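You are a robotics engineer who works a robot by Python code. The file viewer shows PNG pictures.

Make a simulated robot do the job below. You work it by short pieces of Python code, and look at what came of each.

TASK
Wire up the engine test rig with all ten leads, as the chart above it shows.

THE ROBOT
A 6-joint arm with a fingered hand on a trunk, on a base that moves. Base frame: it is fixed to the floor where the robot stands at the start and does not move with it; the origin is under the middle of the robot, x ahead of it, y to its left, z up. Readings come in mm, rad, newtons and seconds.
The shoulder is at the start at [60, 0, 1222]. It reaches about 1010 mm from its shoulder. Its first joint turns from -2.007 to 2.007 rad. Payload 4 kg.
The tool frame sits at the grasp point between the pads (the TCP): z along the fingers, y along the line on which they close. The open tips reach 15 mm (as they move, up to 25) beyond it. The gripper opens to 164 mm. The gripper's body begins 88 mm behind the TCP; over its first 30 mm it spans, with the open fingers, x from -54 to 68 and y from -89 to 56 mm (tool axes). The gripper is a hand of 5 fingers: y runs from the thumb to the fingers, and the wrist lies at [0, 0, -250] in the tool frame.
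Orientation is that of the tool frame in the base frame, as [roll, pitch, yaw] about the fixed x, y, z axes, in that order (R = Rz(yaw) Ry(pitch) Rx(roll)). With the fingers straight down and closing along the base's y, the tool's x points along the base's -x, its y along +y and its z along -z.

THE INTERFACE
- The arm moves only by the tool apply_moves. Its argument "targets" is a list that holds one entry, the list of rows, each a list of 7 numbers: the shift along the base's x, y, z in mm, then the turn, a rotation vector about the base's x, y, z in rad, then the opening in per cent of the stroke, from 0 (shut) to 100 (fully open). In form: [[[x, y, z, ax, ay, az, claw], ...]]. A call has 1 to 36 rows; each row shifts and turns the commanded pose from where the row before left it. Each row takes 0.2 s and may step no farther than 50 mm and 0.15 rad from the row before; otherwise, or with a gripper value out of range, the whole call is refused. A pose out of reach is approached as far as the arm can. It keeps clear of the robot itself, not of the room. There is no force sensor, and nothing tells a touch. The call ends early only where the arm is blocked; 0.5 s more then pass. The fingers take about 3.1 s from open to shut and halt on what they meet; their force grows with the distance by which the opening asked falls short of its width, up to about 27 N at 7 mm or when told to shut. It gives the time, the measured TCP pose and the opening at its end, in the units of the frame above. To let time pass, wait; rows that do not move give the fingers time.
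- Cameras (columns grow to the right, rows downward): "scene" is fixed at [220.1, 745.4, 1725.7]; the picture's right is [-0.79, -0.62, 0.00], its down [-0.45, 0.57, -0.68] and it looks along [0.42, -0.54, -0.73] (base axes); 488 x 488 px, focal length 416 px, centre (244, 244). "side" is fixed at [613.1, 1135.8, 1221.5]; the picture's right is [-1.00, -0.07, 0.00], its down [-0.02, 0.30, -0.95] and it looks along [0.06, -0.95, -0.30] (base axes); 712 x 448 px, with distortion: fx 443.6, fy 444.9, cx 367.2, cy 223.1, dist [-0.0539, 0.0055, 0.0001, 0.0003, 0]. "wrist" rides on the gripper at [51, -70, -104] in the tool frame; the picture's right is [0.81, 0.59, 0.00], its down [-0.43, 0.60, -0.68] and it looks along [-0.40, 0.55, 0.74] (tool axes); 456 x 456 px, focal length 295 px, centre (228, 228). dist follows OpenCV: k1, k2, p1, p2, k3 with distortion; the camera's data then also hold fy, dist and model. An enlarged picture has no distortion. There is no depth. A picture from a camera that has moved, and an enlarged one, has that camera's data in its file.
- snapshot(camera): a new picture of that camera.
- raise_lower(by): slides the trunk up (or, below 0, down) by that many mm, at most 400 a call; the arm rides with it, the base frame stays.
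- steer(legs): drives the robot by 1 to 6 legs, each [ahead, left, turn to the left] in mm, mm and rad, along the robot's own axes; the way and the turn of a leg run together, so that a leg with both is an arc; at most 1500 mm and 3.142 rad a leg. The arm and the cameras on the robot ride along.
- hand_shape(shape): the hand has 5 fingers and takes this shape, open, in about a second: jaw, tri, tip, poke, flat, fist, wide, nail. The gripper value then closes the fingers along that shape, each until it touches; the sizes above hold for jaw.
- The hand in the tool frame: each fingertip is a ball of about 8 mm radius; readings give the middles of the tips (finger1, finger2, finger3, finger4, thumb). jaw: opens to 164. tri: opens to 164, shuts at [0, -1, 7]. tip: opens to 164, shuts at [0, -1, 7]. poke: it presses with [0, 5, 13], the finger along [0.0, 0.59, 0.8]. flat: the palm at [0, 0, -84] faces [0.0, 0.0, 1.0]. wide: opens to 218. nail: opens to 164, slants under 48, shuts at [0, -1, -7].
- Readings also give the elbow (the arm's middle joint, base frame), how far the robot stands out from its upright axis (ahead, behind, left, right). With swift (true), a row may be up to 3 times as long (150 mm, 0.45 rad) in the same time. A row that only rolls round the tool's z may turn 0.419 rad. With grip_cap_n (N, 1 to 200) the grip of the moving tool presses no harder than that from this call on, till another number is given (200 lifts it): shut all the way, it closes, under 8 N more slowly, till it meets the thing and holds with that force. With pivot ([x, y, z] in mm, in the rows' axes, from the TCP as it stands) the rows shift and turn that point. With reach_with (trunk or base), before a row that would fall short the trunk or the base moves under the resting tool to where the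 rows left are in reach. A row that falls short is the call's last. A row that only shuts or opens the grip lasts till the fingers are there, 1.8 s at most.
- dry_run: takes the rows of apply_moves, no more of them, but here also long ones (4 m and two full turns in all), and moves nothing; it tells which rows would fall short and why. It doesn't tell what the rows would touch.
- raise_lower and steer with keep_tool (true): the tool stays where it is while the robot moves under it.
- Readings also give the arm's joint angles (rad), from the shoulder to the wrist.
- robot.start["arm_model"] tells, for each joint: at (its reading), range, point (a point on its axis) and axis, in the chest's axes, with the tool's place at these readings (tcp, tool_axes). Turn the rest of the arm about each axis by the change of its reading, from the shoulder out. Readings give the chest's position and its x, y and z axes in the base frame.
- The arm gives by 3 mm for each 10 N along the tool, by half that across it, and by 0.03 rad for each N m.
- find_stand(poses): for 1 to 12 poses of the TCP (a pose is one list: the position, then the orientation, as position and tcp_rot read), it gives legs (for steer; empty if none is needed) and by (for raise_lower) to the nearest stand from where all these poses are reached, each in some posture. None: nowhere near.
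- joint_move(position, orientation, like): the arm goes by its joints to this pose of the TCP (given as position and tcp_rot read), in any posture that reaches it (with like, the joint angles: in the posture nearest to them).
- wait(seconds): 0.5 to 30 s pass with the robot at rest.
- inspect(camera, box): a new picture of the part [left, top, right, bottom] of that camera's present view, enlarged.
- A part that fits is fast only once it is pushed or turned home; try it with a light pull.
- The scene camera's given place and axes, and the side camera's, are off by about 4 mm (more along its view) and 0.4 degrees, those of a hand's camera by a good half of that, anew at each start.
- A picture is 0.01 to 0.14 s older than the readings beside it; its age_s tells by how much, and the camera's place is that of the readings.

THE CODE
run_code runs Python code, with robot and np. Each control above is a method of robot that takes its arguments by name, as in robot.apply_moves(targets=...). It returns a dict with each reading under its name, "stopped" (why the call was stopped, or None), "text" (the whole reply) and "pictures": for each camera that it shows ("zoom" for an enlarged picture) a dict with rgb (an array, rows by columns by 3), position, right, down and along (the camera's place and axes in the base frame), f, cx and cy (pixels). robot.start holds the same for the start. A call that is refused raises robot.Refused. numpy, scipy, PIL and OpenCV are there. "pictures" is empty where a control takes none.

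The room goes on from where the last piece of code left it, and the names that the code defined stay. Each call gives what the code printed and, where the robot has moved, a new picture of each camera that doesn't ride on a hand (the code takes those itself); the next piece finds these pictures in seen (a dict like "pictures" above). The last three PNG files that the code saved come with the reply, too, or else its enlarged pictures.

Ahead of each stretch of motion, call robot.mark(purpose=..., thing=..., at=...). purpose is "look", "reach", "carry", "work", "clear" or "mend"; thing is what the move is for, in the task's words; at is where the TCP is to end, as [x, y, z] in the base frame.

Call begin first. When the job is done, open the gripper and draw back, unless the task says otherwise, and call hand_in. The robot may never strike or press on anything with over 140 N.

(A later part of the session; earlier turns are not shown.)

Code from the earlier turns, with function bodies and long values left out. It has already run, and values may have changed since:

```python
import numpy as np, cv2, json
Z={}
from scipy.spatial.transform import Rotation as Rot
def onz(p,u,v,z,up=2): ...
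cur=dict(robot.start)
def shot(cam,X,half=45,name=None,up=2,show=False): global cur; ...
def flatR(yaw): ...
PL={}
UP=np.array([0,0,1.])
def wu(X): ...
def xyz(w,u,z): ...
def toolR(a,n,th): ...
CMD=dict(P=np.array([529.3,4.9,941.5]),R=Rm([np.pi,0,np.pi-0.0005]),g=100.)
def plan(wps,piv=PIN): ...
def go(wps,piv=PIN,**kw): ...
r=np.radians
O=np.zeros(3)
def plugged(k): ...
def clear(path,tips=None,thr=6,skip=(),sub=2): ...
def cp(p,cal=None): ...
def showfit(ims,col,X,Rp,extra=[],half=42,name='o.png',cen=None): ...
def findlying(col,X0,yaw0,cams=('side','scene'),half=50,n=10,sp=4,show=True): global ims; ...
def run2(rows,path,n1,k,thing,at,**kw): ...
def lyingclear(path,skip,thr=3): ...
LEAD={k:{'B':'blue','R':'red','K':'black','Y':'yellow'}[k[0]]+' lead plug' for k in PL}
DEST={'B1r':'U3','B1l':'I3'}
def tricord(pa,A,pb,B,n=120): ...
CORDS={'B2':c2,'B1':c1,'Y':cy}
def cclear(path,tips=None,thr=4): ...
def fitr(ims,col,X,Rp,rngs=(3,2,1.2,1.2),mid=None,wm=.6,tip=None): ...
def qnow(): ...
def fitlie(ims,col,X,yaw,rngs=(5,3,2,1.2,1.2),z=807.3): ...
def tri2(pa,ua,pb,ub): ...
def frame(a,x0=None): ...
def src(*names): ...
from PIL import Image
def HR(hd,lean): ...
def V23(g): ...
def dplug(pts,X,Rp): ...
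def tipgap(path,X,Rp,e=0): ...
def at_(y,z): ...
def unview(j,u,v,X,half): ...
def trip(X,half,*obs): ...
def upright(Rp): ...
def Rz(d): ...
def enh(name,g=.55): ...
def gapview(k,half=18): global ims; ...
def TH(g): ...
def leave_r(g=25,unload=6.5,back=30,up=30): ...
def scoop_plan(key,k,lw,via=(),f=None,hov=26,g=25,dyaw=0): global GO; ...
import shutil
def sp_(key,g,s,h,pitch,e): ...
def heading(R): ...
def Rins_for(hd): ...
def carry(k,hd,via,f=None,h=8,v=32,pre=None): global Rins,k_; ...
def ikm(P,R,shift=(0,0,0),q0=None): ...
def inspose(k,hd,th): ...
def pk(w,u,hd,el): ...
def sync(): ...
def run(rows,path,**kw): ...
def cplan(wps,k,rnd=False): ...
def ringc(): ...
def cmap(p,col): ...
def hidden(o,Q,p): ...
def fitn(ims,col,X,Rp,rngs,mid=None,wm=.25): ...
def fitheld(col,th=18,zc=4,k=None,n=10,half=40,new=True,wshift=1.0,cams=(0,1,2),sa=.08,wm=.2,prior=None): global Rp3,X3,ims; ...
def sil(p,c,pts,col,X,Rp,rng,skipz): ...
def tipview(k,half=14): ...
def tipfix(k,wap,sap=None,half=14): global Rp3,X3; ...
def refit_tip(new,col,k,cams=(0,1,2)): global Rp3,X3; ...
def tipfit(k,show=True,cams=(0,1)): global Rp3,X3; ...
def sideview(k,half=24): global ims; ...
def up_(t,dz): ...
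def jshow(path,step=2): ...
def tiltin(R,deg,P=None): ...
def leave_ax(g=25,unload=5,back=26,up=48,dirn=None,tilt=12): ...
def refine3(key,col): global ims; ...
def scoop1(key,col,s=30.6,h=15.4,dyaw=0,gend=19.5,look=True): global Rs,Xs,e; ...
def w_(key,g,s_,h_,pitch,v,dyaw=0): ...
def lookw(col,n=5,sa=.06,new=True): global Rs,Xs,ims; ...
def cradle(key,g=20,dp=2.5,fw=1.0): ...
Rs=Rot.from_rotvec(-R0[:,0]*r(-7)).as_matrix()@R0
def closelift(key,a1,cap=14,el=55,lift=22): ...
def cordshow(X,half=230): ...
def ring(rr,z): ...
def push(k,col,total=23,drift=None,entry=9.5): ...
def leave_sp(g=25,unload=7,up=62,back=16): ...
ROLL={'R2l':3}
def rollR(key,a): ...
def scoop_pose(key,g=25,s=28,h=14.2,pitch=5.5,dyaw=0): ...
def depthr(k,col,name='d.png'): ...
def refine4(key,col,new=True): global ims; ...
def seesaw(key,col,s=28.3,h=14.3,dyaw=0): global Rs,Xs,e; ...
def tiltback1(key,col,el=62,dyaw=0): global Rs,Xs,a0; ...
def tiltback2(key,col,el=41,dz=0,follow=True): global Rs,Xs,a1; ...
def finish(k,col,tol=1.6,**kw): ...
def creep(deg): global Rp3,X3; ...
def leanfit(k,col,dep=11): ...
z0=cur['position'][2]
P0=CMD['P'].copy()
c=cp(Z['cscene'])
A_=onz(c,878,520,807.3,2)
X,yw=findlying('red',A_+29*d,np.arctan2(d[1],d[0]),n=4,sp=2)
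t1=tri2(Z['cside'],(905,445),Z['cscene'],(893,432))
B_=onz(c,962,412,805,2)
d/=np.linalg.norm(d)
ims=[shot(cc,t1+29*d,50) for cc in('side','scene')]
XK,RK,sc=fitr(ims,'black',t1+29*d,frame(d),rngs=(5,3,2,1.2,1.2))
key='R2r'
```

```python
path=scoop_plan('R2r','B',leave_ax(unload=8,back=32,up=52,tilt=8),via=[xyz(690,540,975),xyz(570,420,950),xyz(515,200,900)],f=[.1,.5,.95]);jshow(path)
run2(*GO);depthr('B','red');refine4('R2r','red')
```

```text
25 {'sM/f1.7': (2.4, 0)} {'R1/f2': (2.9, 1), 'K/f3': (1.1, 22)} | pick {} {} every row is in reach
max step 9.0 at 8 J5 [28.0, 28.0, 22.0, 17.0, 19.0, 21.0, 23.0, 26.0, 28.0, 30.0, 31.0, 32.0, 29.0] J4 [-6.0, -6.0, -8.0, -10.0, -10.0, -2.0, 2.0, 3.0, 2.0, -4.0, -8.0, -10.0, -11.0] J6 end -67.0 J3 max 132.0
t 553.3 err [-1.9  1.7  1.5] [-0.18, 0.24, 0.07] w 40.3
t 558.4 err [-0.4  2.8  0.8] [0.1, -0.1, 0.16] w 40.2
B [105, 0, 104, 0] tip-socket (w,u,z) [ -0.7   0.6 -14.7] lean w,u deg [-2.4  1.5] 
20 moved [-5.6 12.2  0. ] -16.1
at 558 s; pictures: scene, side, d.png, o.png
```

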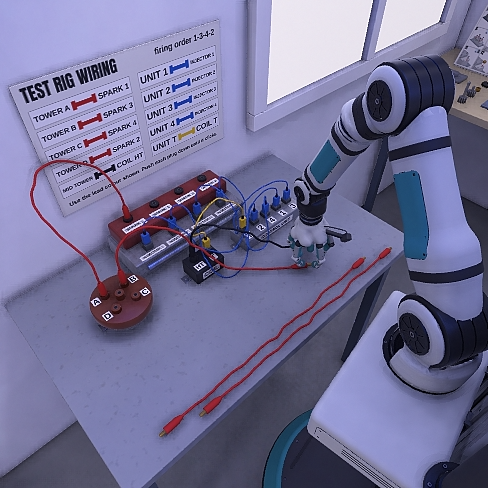

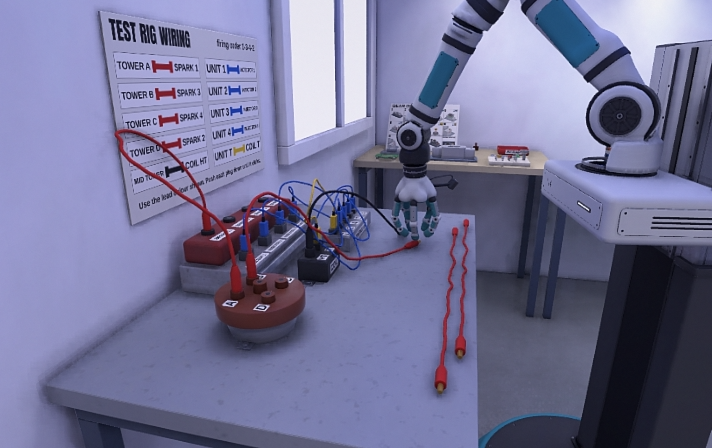

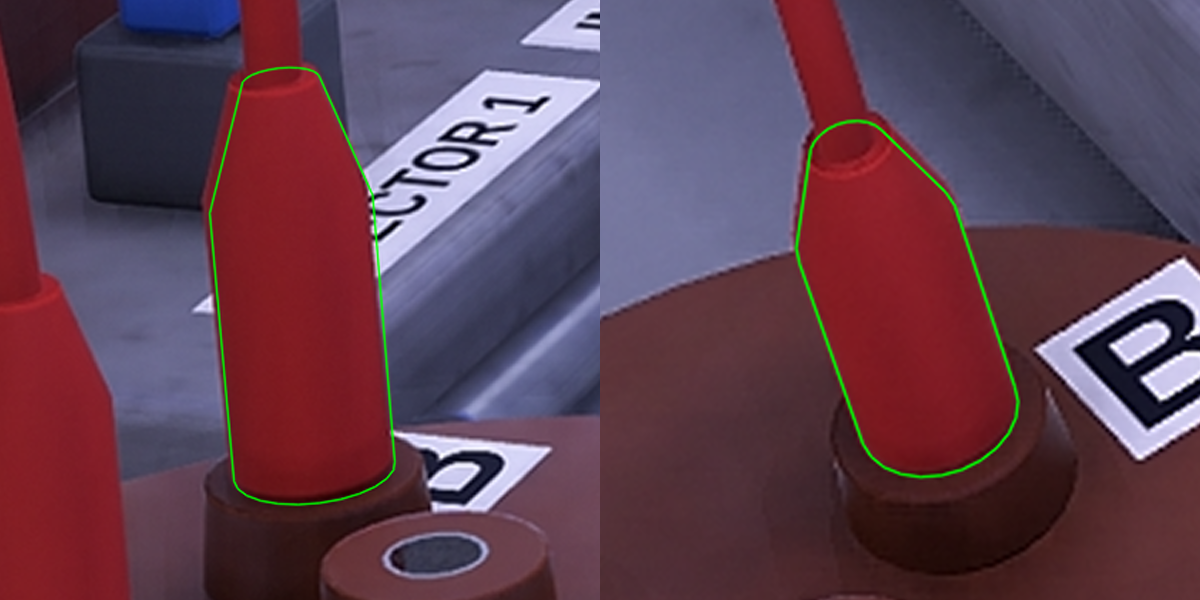

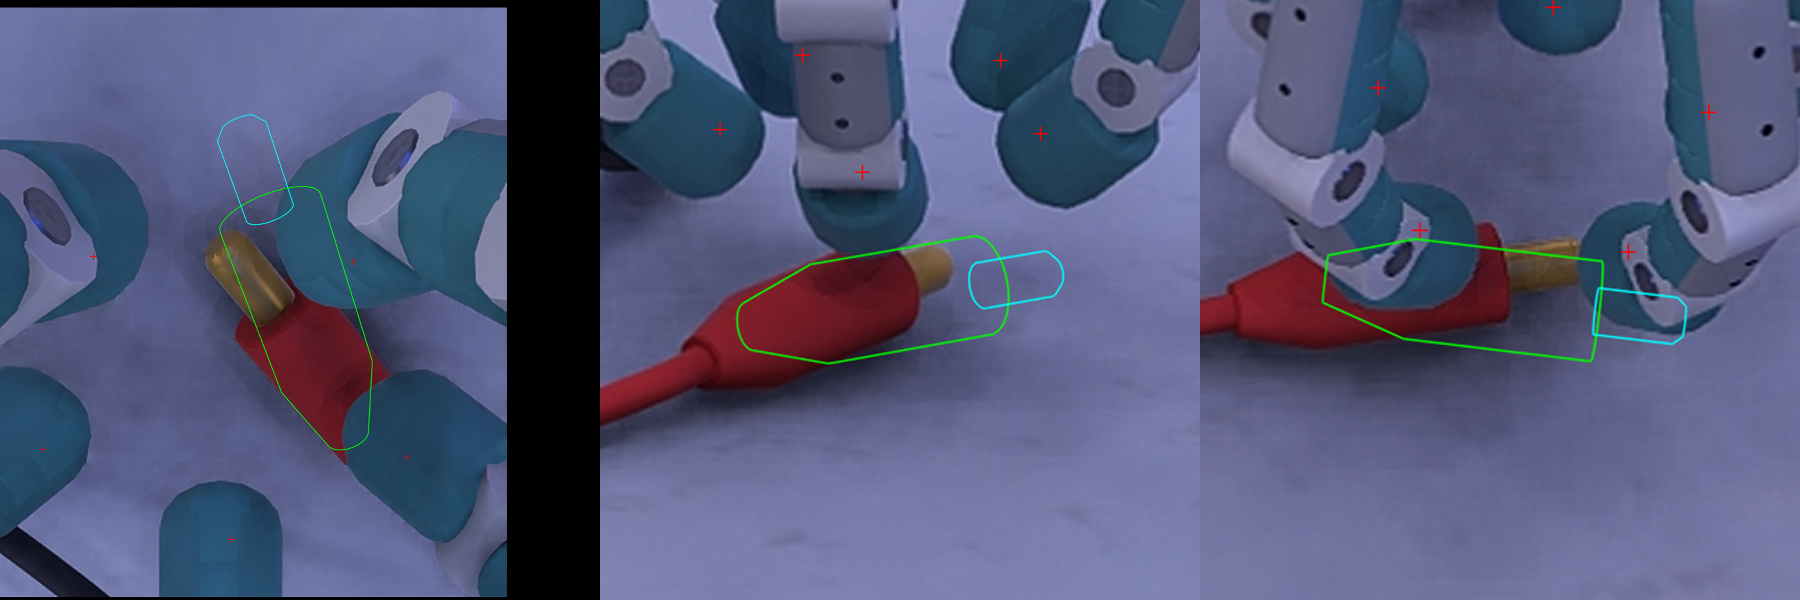

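```python
Xc_=PL['R2r'][0];A_=trip(Xc_,50,(700,362),(1232,308));B_=trip(Xc_,50,(945,266),(1582,260));d=B_-A_;print(wu(A_),wu(B_))
X,yw=findlying('red',(A_+B_)/2,np.arctan2(d[1],d[0]),n=4,sp=1.5,show=False);PL['R2r']=fitlie(ims,'red',X,yw);print(wu(PL['R2r'][0]),np.degrees(PL['R2r'][1])+9)
refine4('R2r','red');cordshow(xyz(640,200,870),170)
```

```text
[570.  146.9 806.6] [535.8  97.9 808.7]
inliers 163 fit n [90, 92] mad 0.08 X(wu) [554.  122.4 807. ] axis [-0.573, -0.818, 0.053]
[553.9 123.  807.3] -121.88875464706726
92 moved [-1.4 -0.2  0. ] -1.1
at 558 s; pictures: o.png, cside.png, cscene.png
```

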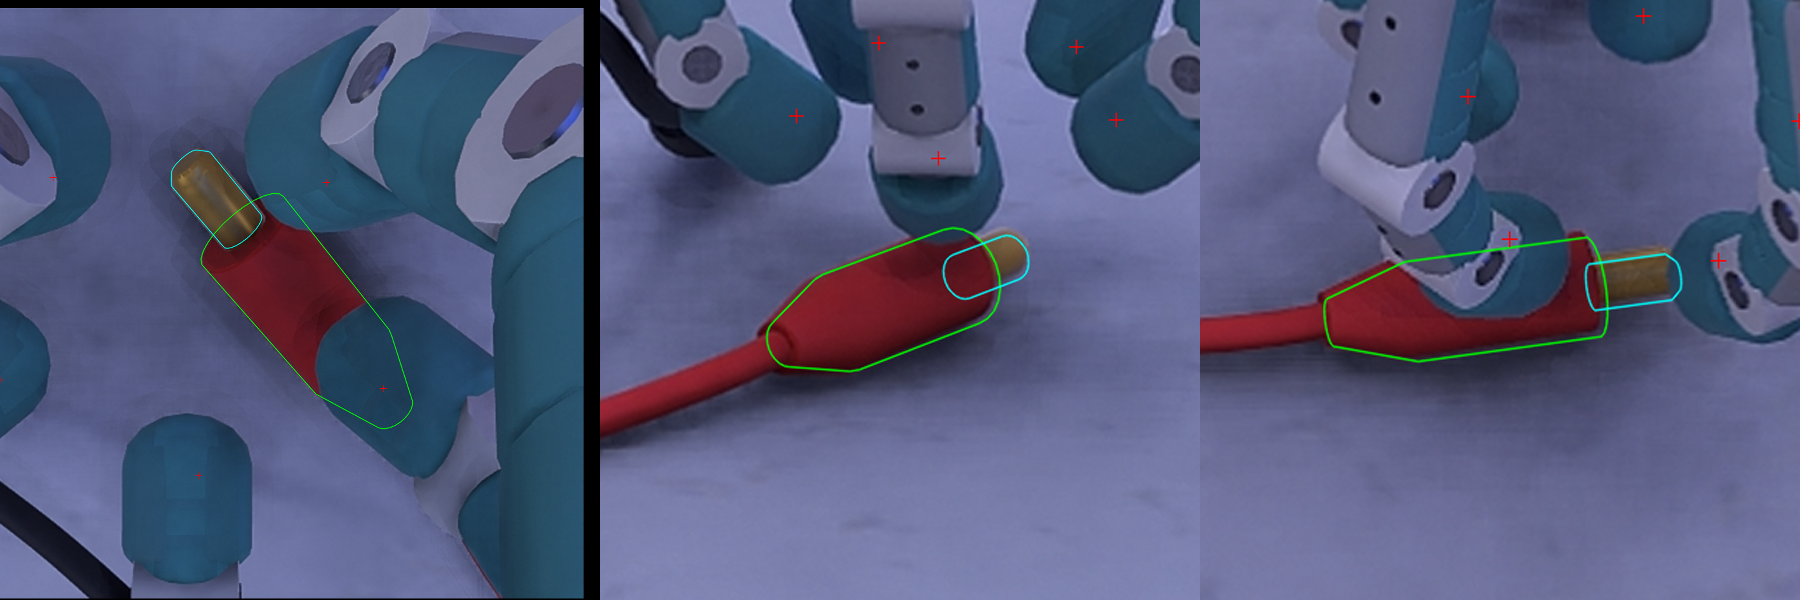

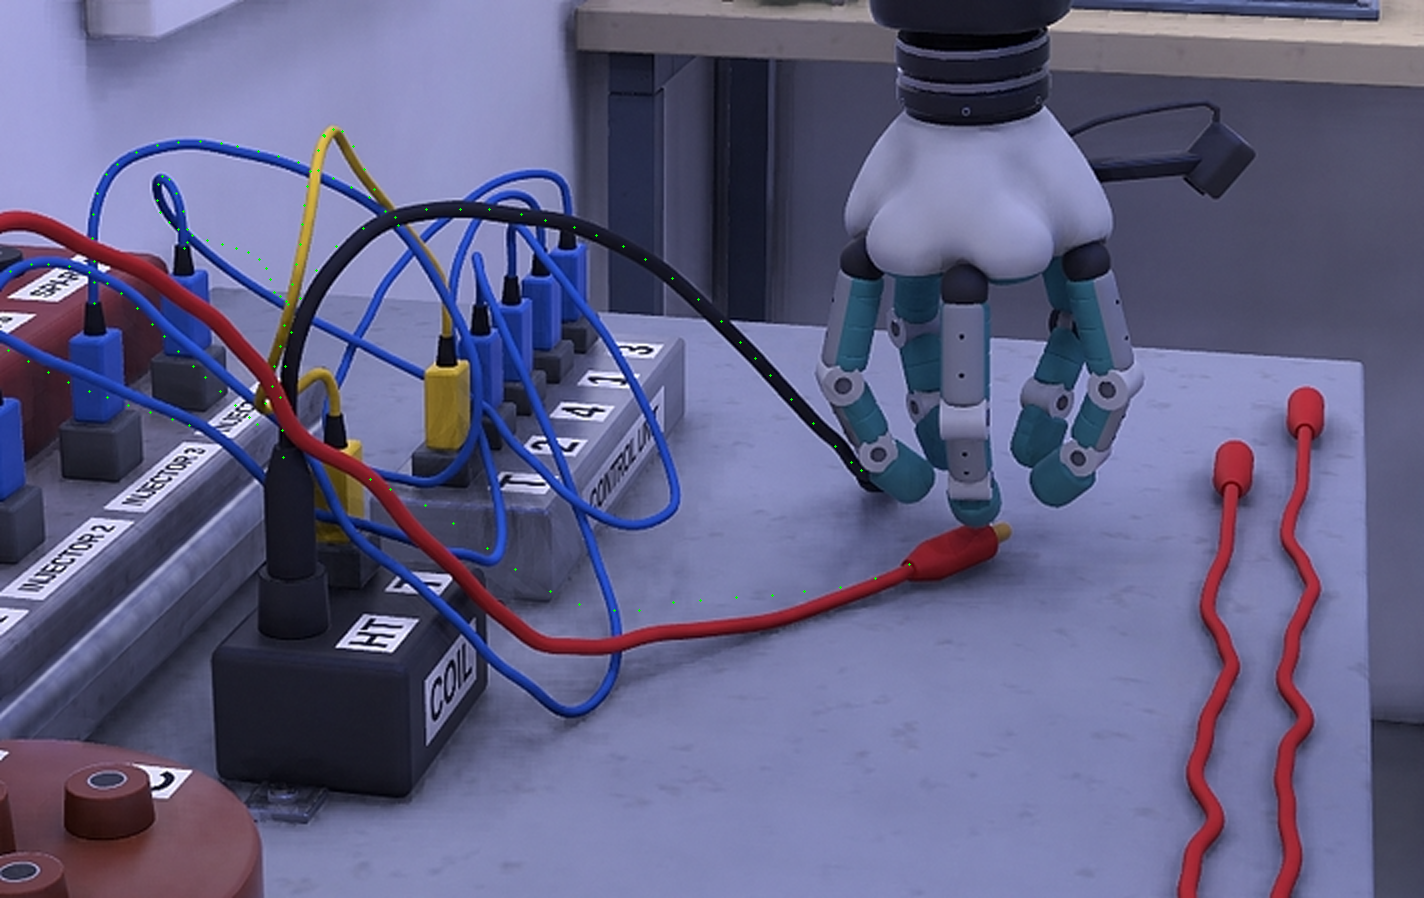

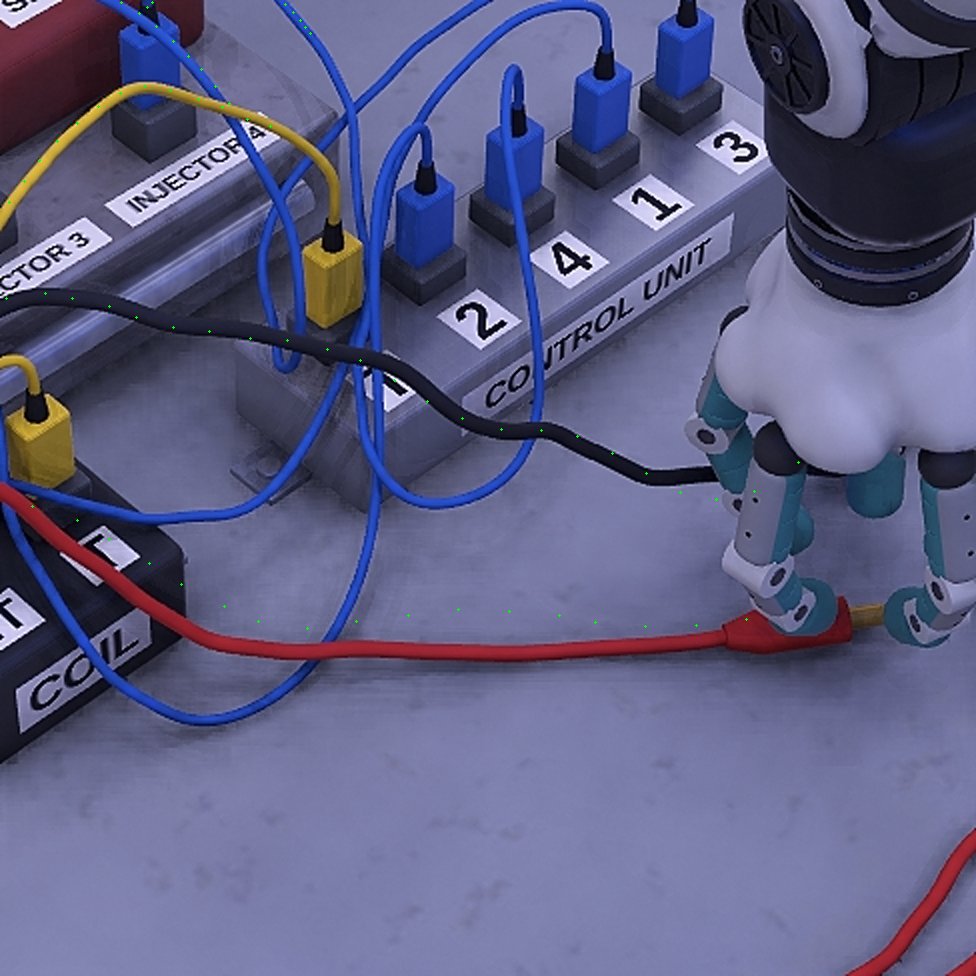

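```python
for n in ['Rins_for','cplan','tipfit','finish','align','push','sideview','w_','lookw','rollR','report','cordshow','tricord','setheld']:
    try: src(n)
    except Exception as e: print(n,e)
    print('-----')
print(PL['R2r'],wu(PL['R2r'][0]),wu(CMD['P']),CMD['g'],ROLL,DEST,LEAD)
a=robot.snapshot(camera='scene')['pictures']['scene']['rgb'];b=robot.snapshot(camera='side')['pictures']['side']['rgb']
Image.fromarray(a).resize((976,976),Image.LANCZOS).save('a.png');Image.fromarray(b).resize((1424,896),Image.LANCZOS).save('b.png')
```

```text
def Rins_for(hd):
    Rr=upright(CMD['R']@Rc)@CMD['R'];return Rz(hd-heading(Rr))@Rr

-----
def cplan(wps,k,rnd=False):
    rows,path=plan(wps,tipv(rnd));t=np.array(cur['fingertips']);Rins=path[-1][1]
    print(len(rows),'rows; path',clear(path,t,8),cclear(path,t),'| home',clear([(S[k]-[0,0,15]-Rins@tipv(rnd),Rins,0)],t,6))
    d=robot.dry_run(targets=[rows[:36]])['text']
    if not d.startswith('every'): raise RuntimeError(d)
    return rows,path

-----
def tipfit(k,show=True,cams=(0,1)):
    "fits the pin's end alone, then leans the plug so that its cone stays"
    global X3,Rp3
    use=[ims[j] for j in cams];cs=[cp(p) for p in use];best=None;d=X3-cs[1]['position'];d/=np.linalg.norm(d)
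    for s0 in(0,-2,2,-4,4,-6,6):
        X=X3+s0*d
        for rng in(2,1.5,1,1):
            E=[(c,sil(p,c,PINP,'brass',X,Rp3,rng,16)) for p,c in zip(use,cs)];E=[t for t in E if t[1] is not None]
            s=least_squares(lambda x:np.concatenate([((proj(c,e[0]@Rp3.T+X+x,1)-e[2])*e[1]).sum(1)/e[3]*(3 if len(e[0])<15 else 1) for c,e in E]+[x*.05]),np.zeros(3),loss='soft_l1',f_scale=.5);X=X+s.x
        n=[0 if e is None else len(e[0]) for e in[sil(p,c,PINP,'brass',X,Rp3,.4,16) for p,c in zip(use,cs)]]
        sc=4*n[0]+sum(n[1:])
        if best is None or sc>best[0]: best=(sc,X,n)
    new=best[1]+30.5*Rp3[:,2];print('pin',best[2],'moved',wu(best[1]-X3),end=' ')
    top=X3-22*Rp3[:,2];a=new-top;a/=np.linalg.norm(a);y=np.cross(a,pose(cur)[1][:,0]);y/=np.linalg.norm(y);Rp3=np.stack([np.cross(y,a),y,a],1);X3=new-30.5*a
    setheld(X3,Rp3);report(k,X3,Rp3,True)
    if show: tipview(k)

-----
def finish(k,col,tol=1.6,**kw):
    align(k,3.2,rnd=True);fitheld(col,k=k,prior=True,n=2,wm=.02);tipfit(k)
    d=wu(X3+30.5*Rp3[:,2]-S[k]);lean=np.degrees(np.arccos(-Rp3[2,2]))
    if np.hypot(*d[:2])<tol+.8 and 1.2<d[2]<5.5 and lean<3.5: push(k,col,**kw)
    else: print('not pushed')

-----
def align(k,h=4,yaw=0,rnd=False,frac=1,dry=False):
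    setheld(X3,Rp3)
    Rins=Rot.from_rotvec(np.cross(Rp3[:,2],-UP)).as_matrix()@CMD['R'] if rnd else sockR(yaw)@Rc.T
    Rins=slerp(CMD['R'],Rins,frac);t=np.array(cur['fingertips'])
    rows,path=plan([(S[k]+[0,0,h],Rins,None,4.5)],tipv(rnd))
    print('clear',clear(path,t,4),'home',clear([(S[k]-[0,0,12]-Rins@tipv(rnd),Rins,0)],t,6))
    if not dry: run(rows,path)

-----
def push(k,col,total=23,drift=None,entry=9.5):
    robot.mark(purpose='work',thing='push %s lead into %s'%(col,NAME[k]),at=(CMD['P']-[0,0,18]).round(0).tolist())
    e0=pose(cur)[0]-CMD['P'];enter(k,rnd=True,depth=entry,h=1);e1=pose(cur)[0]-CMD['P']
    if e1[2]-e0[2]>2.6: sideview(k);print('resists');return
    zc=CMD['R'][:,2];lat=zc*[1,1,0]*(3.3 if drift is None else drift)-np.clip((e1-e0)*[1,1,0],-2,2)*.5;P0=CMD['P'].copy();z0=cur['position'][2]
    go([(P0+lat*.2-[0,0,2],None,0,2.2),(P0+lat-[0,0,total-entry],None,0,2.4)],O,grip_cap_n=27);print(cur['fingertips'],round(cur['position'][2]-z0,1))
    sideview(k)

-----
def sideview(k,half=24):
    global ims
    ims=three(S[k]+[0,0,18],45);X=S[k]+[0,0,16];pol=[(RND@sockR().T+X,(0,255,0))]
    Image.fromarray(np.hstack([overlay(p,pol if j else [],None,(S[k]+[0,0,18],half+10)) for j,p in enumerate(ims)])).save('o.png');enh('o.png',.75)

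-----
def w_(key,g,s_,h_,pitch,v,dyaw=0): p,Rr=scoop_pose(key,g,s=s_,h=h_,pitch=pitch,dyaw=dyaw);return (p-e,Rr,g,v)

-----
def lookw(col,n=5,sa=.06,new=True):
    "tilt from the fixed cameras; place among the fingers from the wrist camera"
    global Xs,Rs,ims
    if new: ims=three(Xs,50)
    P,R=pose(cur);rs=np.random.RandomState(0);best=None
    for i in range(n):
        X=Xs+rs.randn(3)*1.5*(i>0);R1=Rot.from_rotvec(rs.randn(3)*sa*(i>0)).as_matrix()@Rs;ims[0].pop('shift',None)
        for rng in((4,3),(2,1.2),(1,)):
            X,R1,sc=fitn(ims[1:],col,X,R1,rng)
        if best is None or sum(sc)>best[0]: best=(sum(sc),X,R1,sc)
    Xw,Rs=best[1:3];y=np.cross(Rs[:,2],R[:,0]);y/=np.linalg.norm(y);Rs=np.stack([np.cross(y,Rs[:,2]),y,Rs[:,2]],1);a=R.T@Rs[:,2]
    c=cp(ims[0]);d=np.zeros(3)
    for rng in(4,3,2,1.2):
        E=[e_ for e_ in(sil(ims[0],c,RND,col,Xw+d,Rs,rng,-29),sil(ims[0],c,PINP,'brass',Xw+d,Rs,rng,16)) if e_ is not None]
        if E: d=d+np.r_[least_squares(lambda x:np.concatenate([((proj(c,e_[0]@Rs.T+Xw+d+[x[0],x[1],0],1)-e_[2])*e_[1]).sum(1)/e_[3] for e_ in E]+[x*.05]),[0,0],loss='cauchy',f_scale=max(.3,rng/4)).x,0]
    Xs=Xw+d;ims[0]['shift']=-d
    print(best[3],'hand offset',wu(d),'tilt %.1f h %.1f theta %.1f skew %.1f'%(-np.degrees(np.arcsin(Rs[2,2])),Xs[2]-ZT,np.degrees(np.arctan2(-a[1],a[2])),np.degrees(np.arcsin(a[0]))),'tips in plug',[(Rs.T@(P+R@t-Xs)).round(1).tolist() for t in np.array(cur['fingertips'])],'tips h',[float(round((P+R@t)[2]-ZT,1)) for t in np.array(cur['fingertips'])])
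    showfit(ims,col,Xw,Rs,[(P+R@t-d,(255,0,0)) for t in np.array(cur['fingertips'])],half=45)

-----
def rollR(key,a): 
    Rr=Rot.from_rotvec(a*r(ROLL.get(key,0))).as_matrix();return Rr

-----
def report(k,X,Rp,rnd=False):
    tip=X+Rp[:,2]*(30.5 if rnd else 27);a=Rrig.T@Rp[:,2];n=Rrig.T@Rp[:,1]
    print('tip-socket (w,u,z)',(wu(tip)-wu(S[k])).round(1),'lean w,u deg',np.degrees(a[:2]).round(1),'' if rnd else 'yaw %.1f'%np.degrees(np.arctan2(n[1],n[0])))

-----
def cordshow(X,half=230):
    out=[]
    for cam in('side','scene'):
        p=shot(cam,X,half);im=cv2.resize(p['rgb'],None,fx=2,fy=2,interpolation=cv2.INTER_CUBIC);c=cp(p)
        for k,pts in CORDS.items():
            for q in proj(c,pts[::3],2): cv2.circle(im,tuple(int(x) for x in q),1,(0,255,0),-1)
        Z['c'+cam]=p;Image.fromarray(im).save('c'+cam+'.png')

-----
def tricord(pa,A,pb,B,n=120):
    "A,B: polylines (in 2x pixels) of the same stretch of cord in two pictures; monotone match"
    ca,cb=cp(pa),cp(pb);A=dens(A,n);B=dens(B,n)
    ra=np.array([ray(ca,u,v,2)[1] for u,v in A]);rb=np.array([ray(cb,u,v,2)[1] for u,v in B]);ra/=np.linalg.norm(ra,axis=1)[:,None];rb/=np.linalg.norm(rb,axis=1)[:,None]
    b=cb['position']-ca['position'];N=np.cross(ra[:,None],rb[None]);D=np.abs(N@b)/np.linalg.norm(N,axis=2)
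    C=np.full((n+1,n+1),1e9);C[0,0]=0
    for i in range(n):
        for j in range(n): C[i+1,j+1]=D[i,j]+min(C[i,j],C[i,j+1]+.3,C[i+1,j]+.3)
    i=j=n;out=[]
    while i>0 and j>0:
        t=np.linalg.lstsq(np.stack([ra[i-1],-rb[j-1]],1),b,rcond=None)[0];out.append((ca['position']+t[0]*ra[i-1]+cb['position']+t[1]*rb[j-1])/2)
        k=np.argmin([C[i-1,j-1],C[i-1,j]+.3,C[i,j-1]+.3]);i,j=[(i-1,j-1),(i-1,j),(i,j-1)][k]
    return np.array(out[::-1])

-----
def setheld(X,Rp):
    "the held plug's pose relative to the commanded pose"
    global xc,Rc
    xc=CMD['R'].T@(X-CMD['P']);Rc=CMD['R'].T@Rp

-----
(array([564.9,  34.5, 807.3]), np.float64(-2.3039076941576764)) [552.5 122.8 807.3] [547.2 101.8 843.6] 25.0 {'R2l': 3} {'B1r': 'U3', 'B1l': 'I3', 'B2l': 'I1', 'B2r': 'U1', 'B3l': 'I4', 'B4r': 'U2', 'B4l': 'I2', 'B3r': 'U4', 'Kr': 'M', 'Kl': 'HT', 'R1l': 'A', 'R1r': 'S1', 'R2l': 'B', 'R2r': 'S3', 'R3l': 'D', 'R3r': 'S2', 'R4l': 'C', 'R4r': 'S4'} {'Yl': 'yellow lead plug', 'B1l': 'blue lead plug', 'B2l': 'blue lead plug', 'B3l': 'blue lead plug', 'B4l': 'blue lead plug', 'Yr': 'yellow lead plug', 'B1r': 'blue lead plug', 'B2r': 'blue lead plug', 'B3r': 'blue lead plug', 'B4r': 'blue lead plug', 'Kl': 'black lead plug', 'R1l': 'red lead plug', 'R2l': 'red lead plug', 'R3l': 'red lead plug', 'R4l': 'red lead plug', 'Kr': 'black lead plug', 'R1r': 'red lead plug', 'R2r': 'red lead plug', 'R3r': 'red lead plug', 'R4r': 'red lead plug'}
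at 558 s; pictures: a.png, b.png
```

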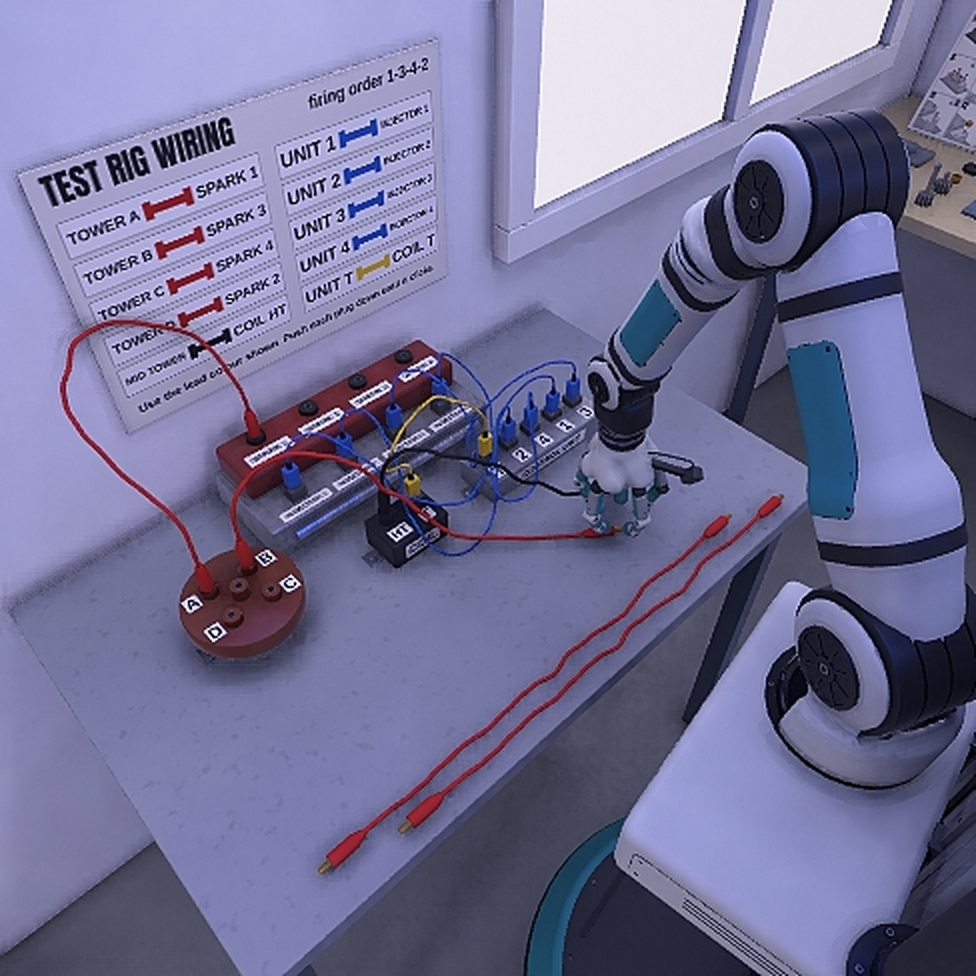

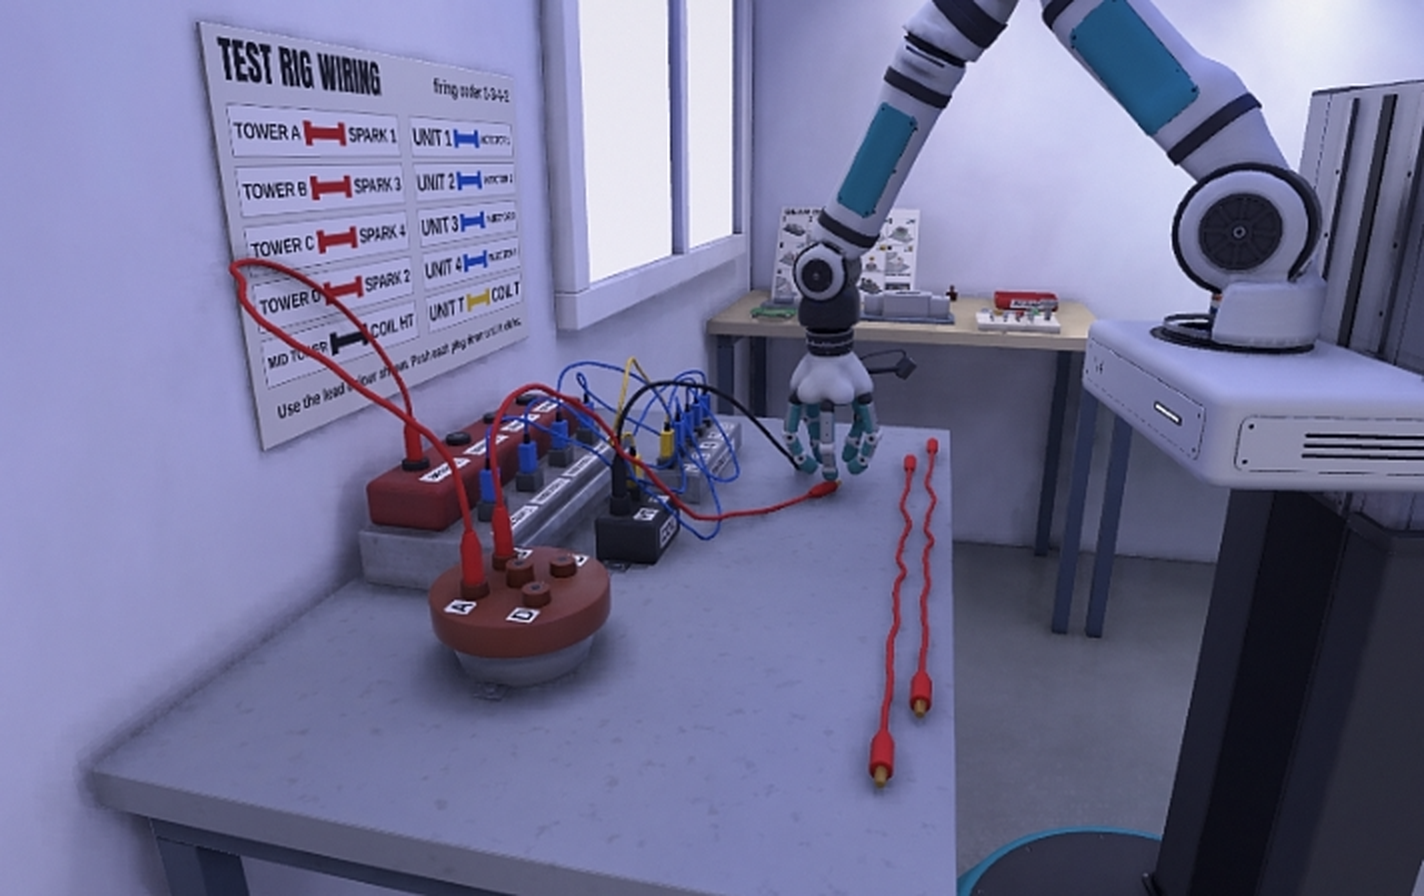

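```python
Pp,Rt=scoop_pose('R2r')
rows,path=plan([(Pp+[0,0,19],Rt,25,12)],O);print(len(rows),clear(path,None,5,skip=('table',)),cclear(path),wu(Pp),np.degrees(Rot.from_matrix(Rt@CMD['R'].T).as_rotvec()))
print(cclear([(Pp,Rt,25)]))
robot.mark(purpose='reach',thing='red lead plug',at=Pp.round(0).tolist())
run(rows,path);refine4('R2r','red')
```

```text
2 {} {'K/f3': (-8.0, 1)} [553.  123.6 817.6] [-0.   0.   2.7]
{'K/f3': (-5.2, 0), 'R2/f3': (-2.5, 0)}
t 559.4 err [-1.2  2.6  0.9] [0.01, 0.15, -0.08] w 40.2
103 moved [0.8 0.1 0. ] -0.1
at 559 s; pictures: scene, side, o.png
```

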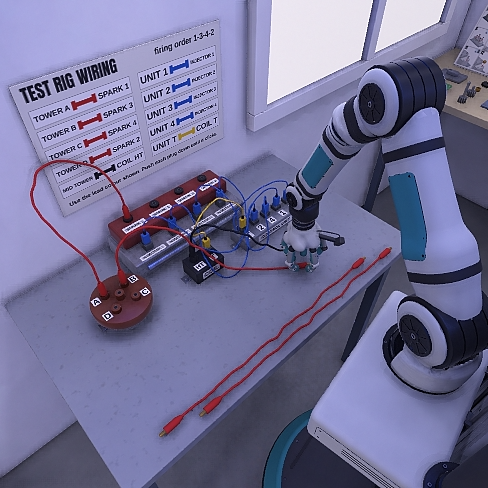

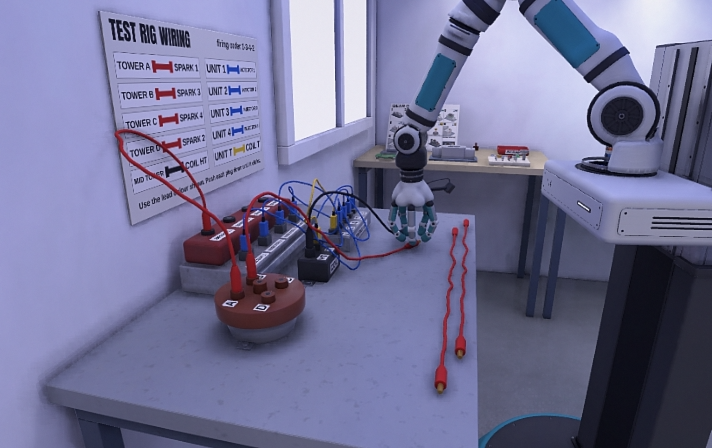

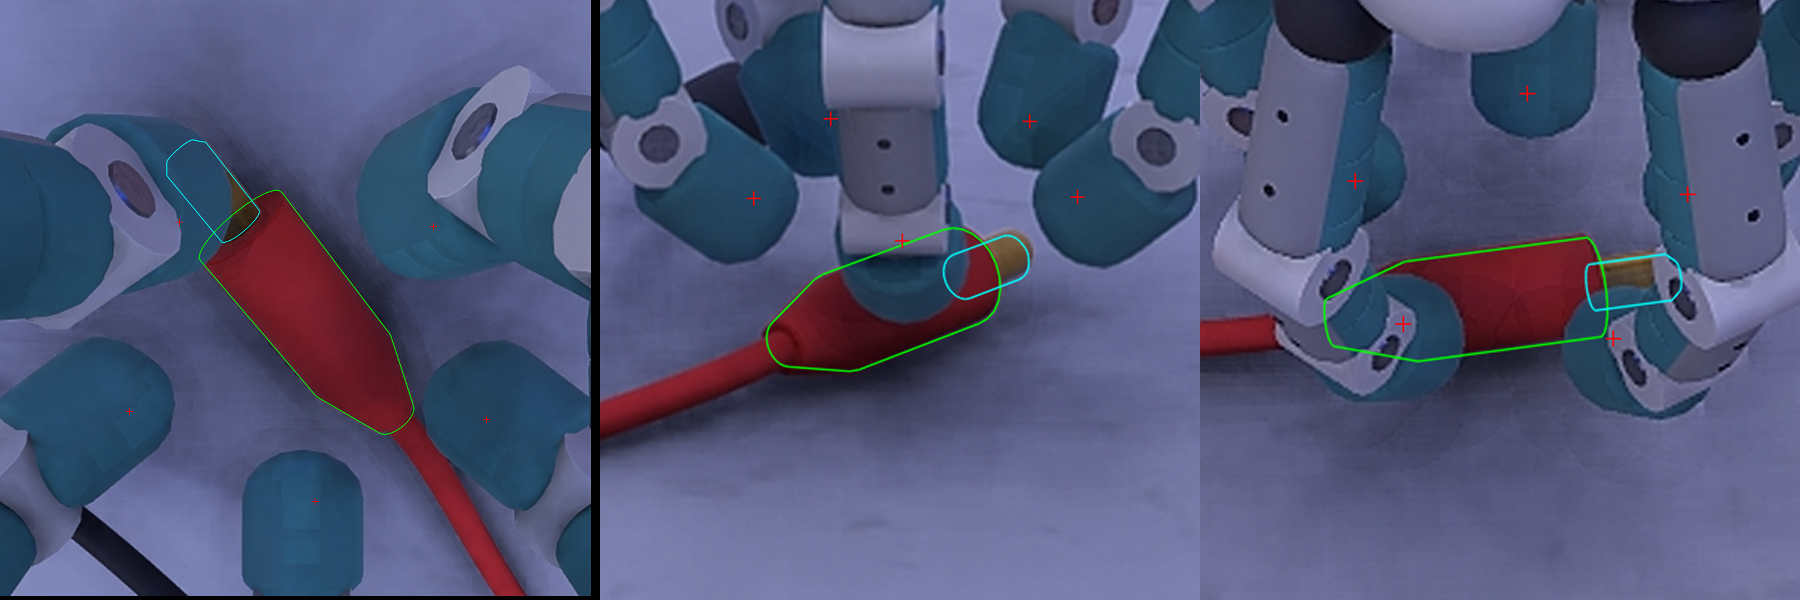

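```python
seesaw('R2r','red')
```

```text
t 561.0 err [-0.9  1.1  1.5] [0.01, 0.15, 0.08] w 40.2
[38, 0, 116, 3] hand offset [ 0.1 -0.3  0. ] tilt 16.3 h 11.8 theta 68.0 skew 2.3 tips in plug [[26.2, -3.2, 7.2], [17.2, 7.8, -23.2], [-15.1, 8.7, -23.9], [-27.5, -3.5, 5.5], [-0.7, -10.6, 24.6]] tips h [13.2, 11.1, 10.0, 13.2, 15.1]
at 561 s; pictures: scene, side, o.png
```

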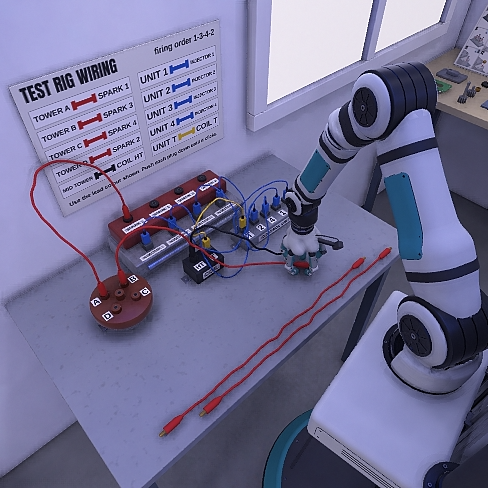

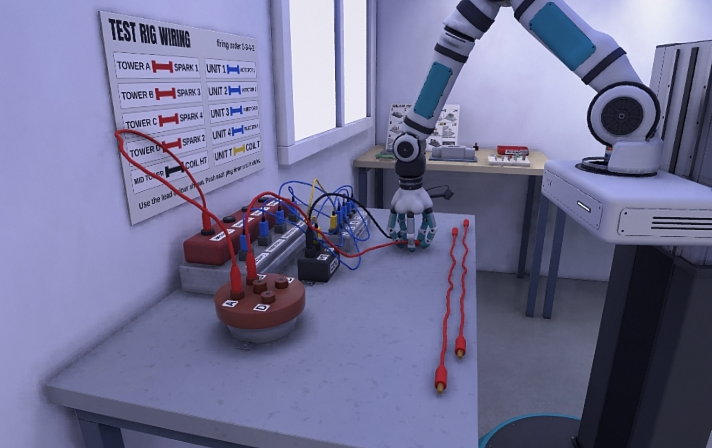

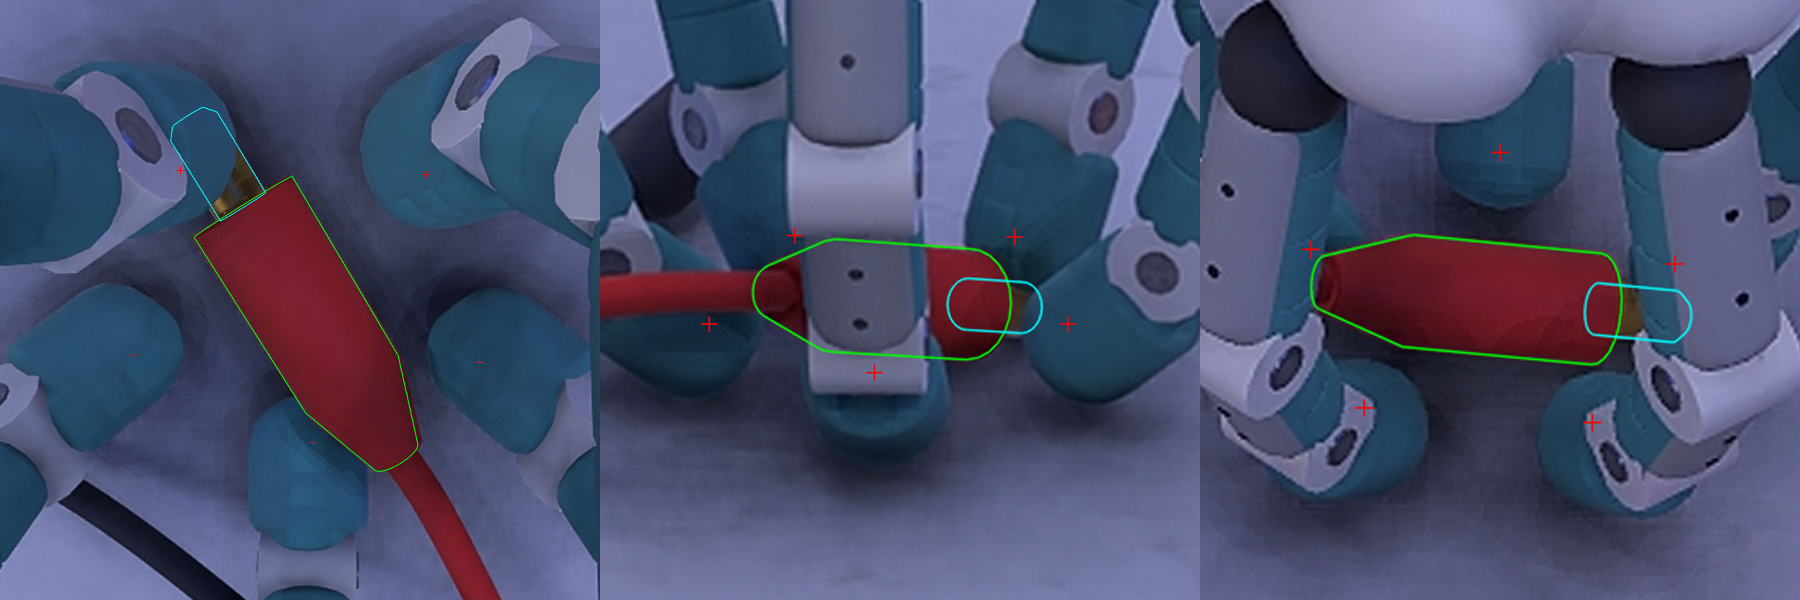

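```python
go(cradle('R2r',fw=1.4),O,grip_cap_n=8);lookw('red')
```

```text
t 562.6 err [-0.8  2.8  1.6] [0.33, -0.07, 0.14] w 30.2
[23, 0, 49, 0] hand offset [-0.6  1.5  0. ] tilt 26.0 h 15.9 theta 56.1 skew 4.6 tips in plug [[15.0, -5.3, 9.5], [10.8, 5.5, -6.8], [-9.7, 6.9, -7.9], [-15.8, -5.2, 7.1], [-1.9, -12.1, 21.6]] tips h [17.0, 14.4, 12.8, 16.9, 17.2]
at 563 s; pictures: scene, side, o.png
```

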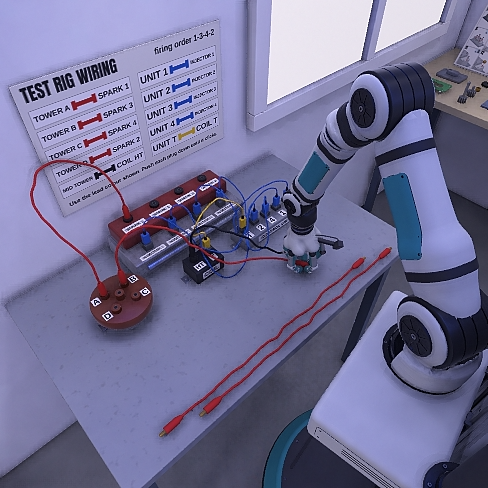

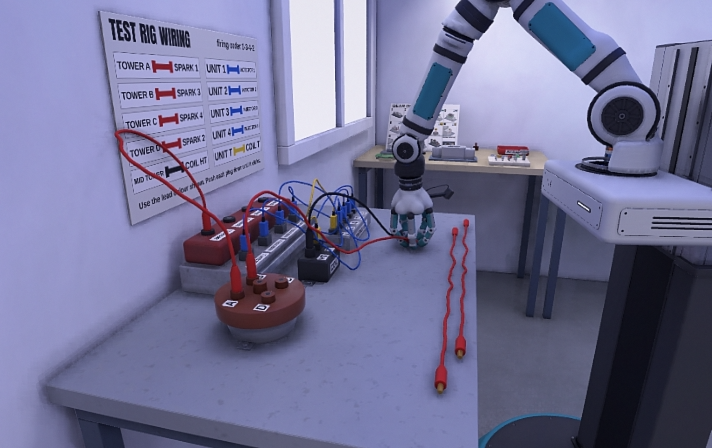

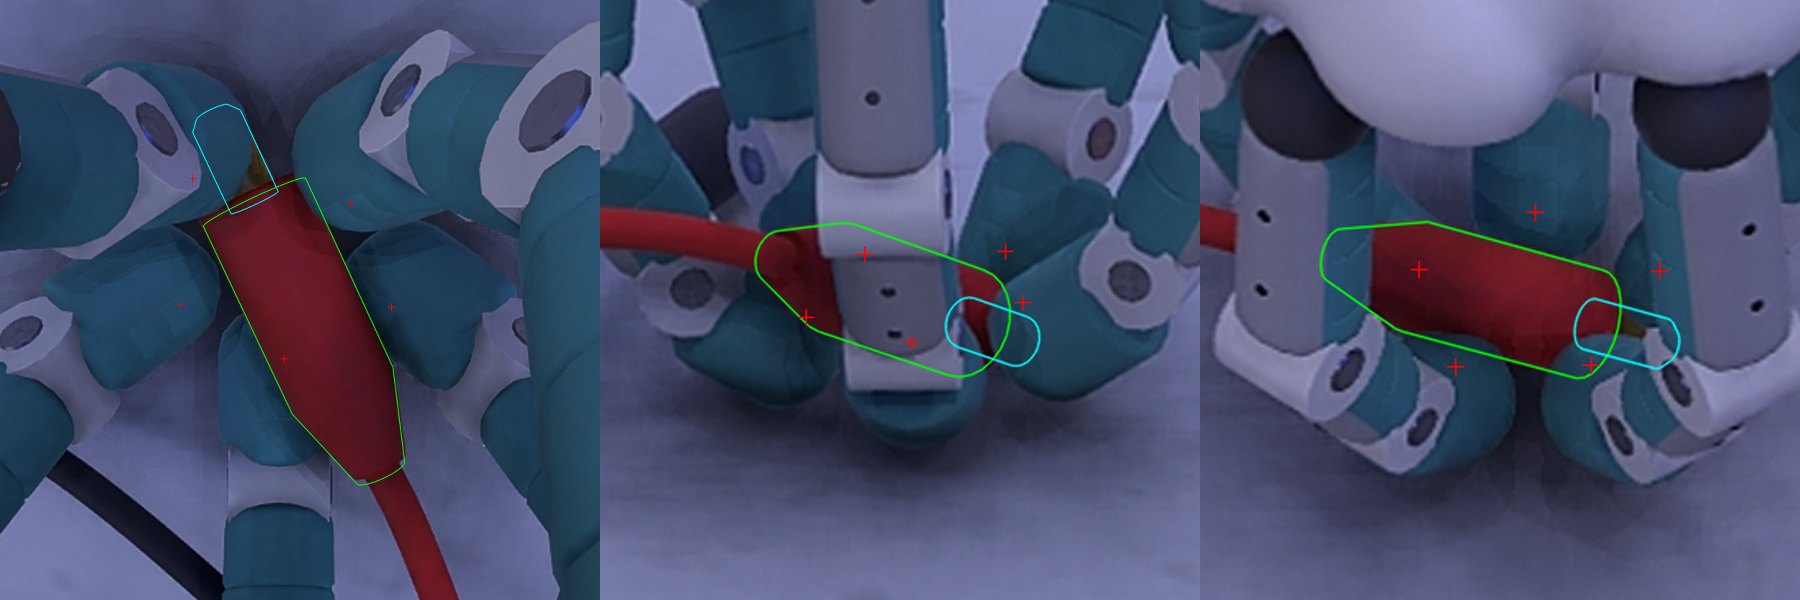

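```python
print(np.degrees(np.arctan2(Rs[1,2],Rs[0,2])-PL['R2r'][1]))
tiltback1('R2r','red',dyaw=5)
```

```text
-5.058784112843298
t 564.2 err [-0.3  3.1  1.7] [-0.1, -0.14, -0.05] w 27.8
[[19.7, -6.9, 6.2], [12.0, 15.7, 5.4], [-11.8, 16.7, 6.0], [-19.1, -6.0, 6.3], [0.6, -21.3, 6.6]]
[25, 0, 46, 3] hand offset [-1.6  1.6  0. ] tilt -1.7 h 19.0 theta 63.8 skew 9.8 tips in plug [[16.8, -5.8, 12.4], [12.7, 3.4, -9.2], [-10.7, 4.4, -13.9], [-21.3, -5.4, 5.1], [-4.3, -11.8, 22.1]] tips h [25.1, 15.2, 14.3, 24.7, 31.6]
at 566 s; pictures: scene, side, o.png
```

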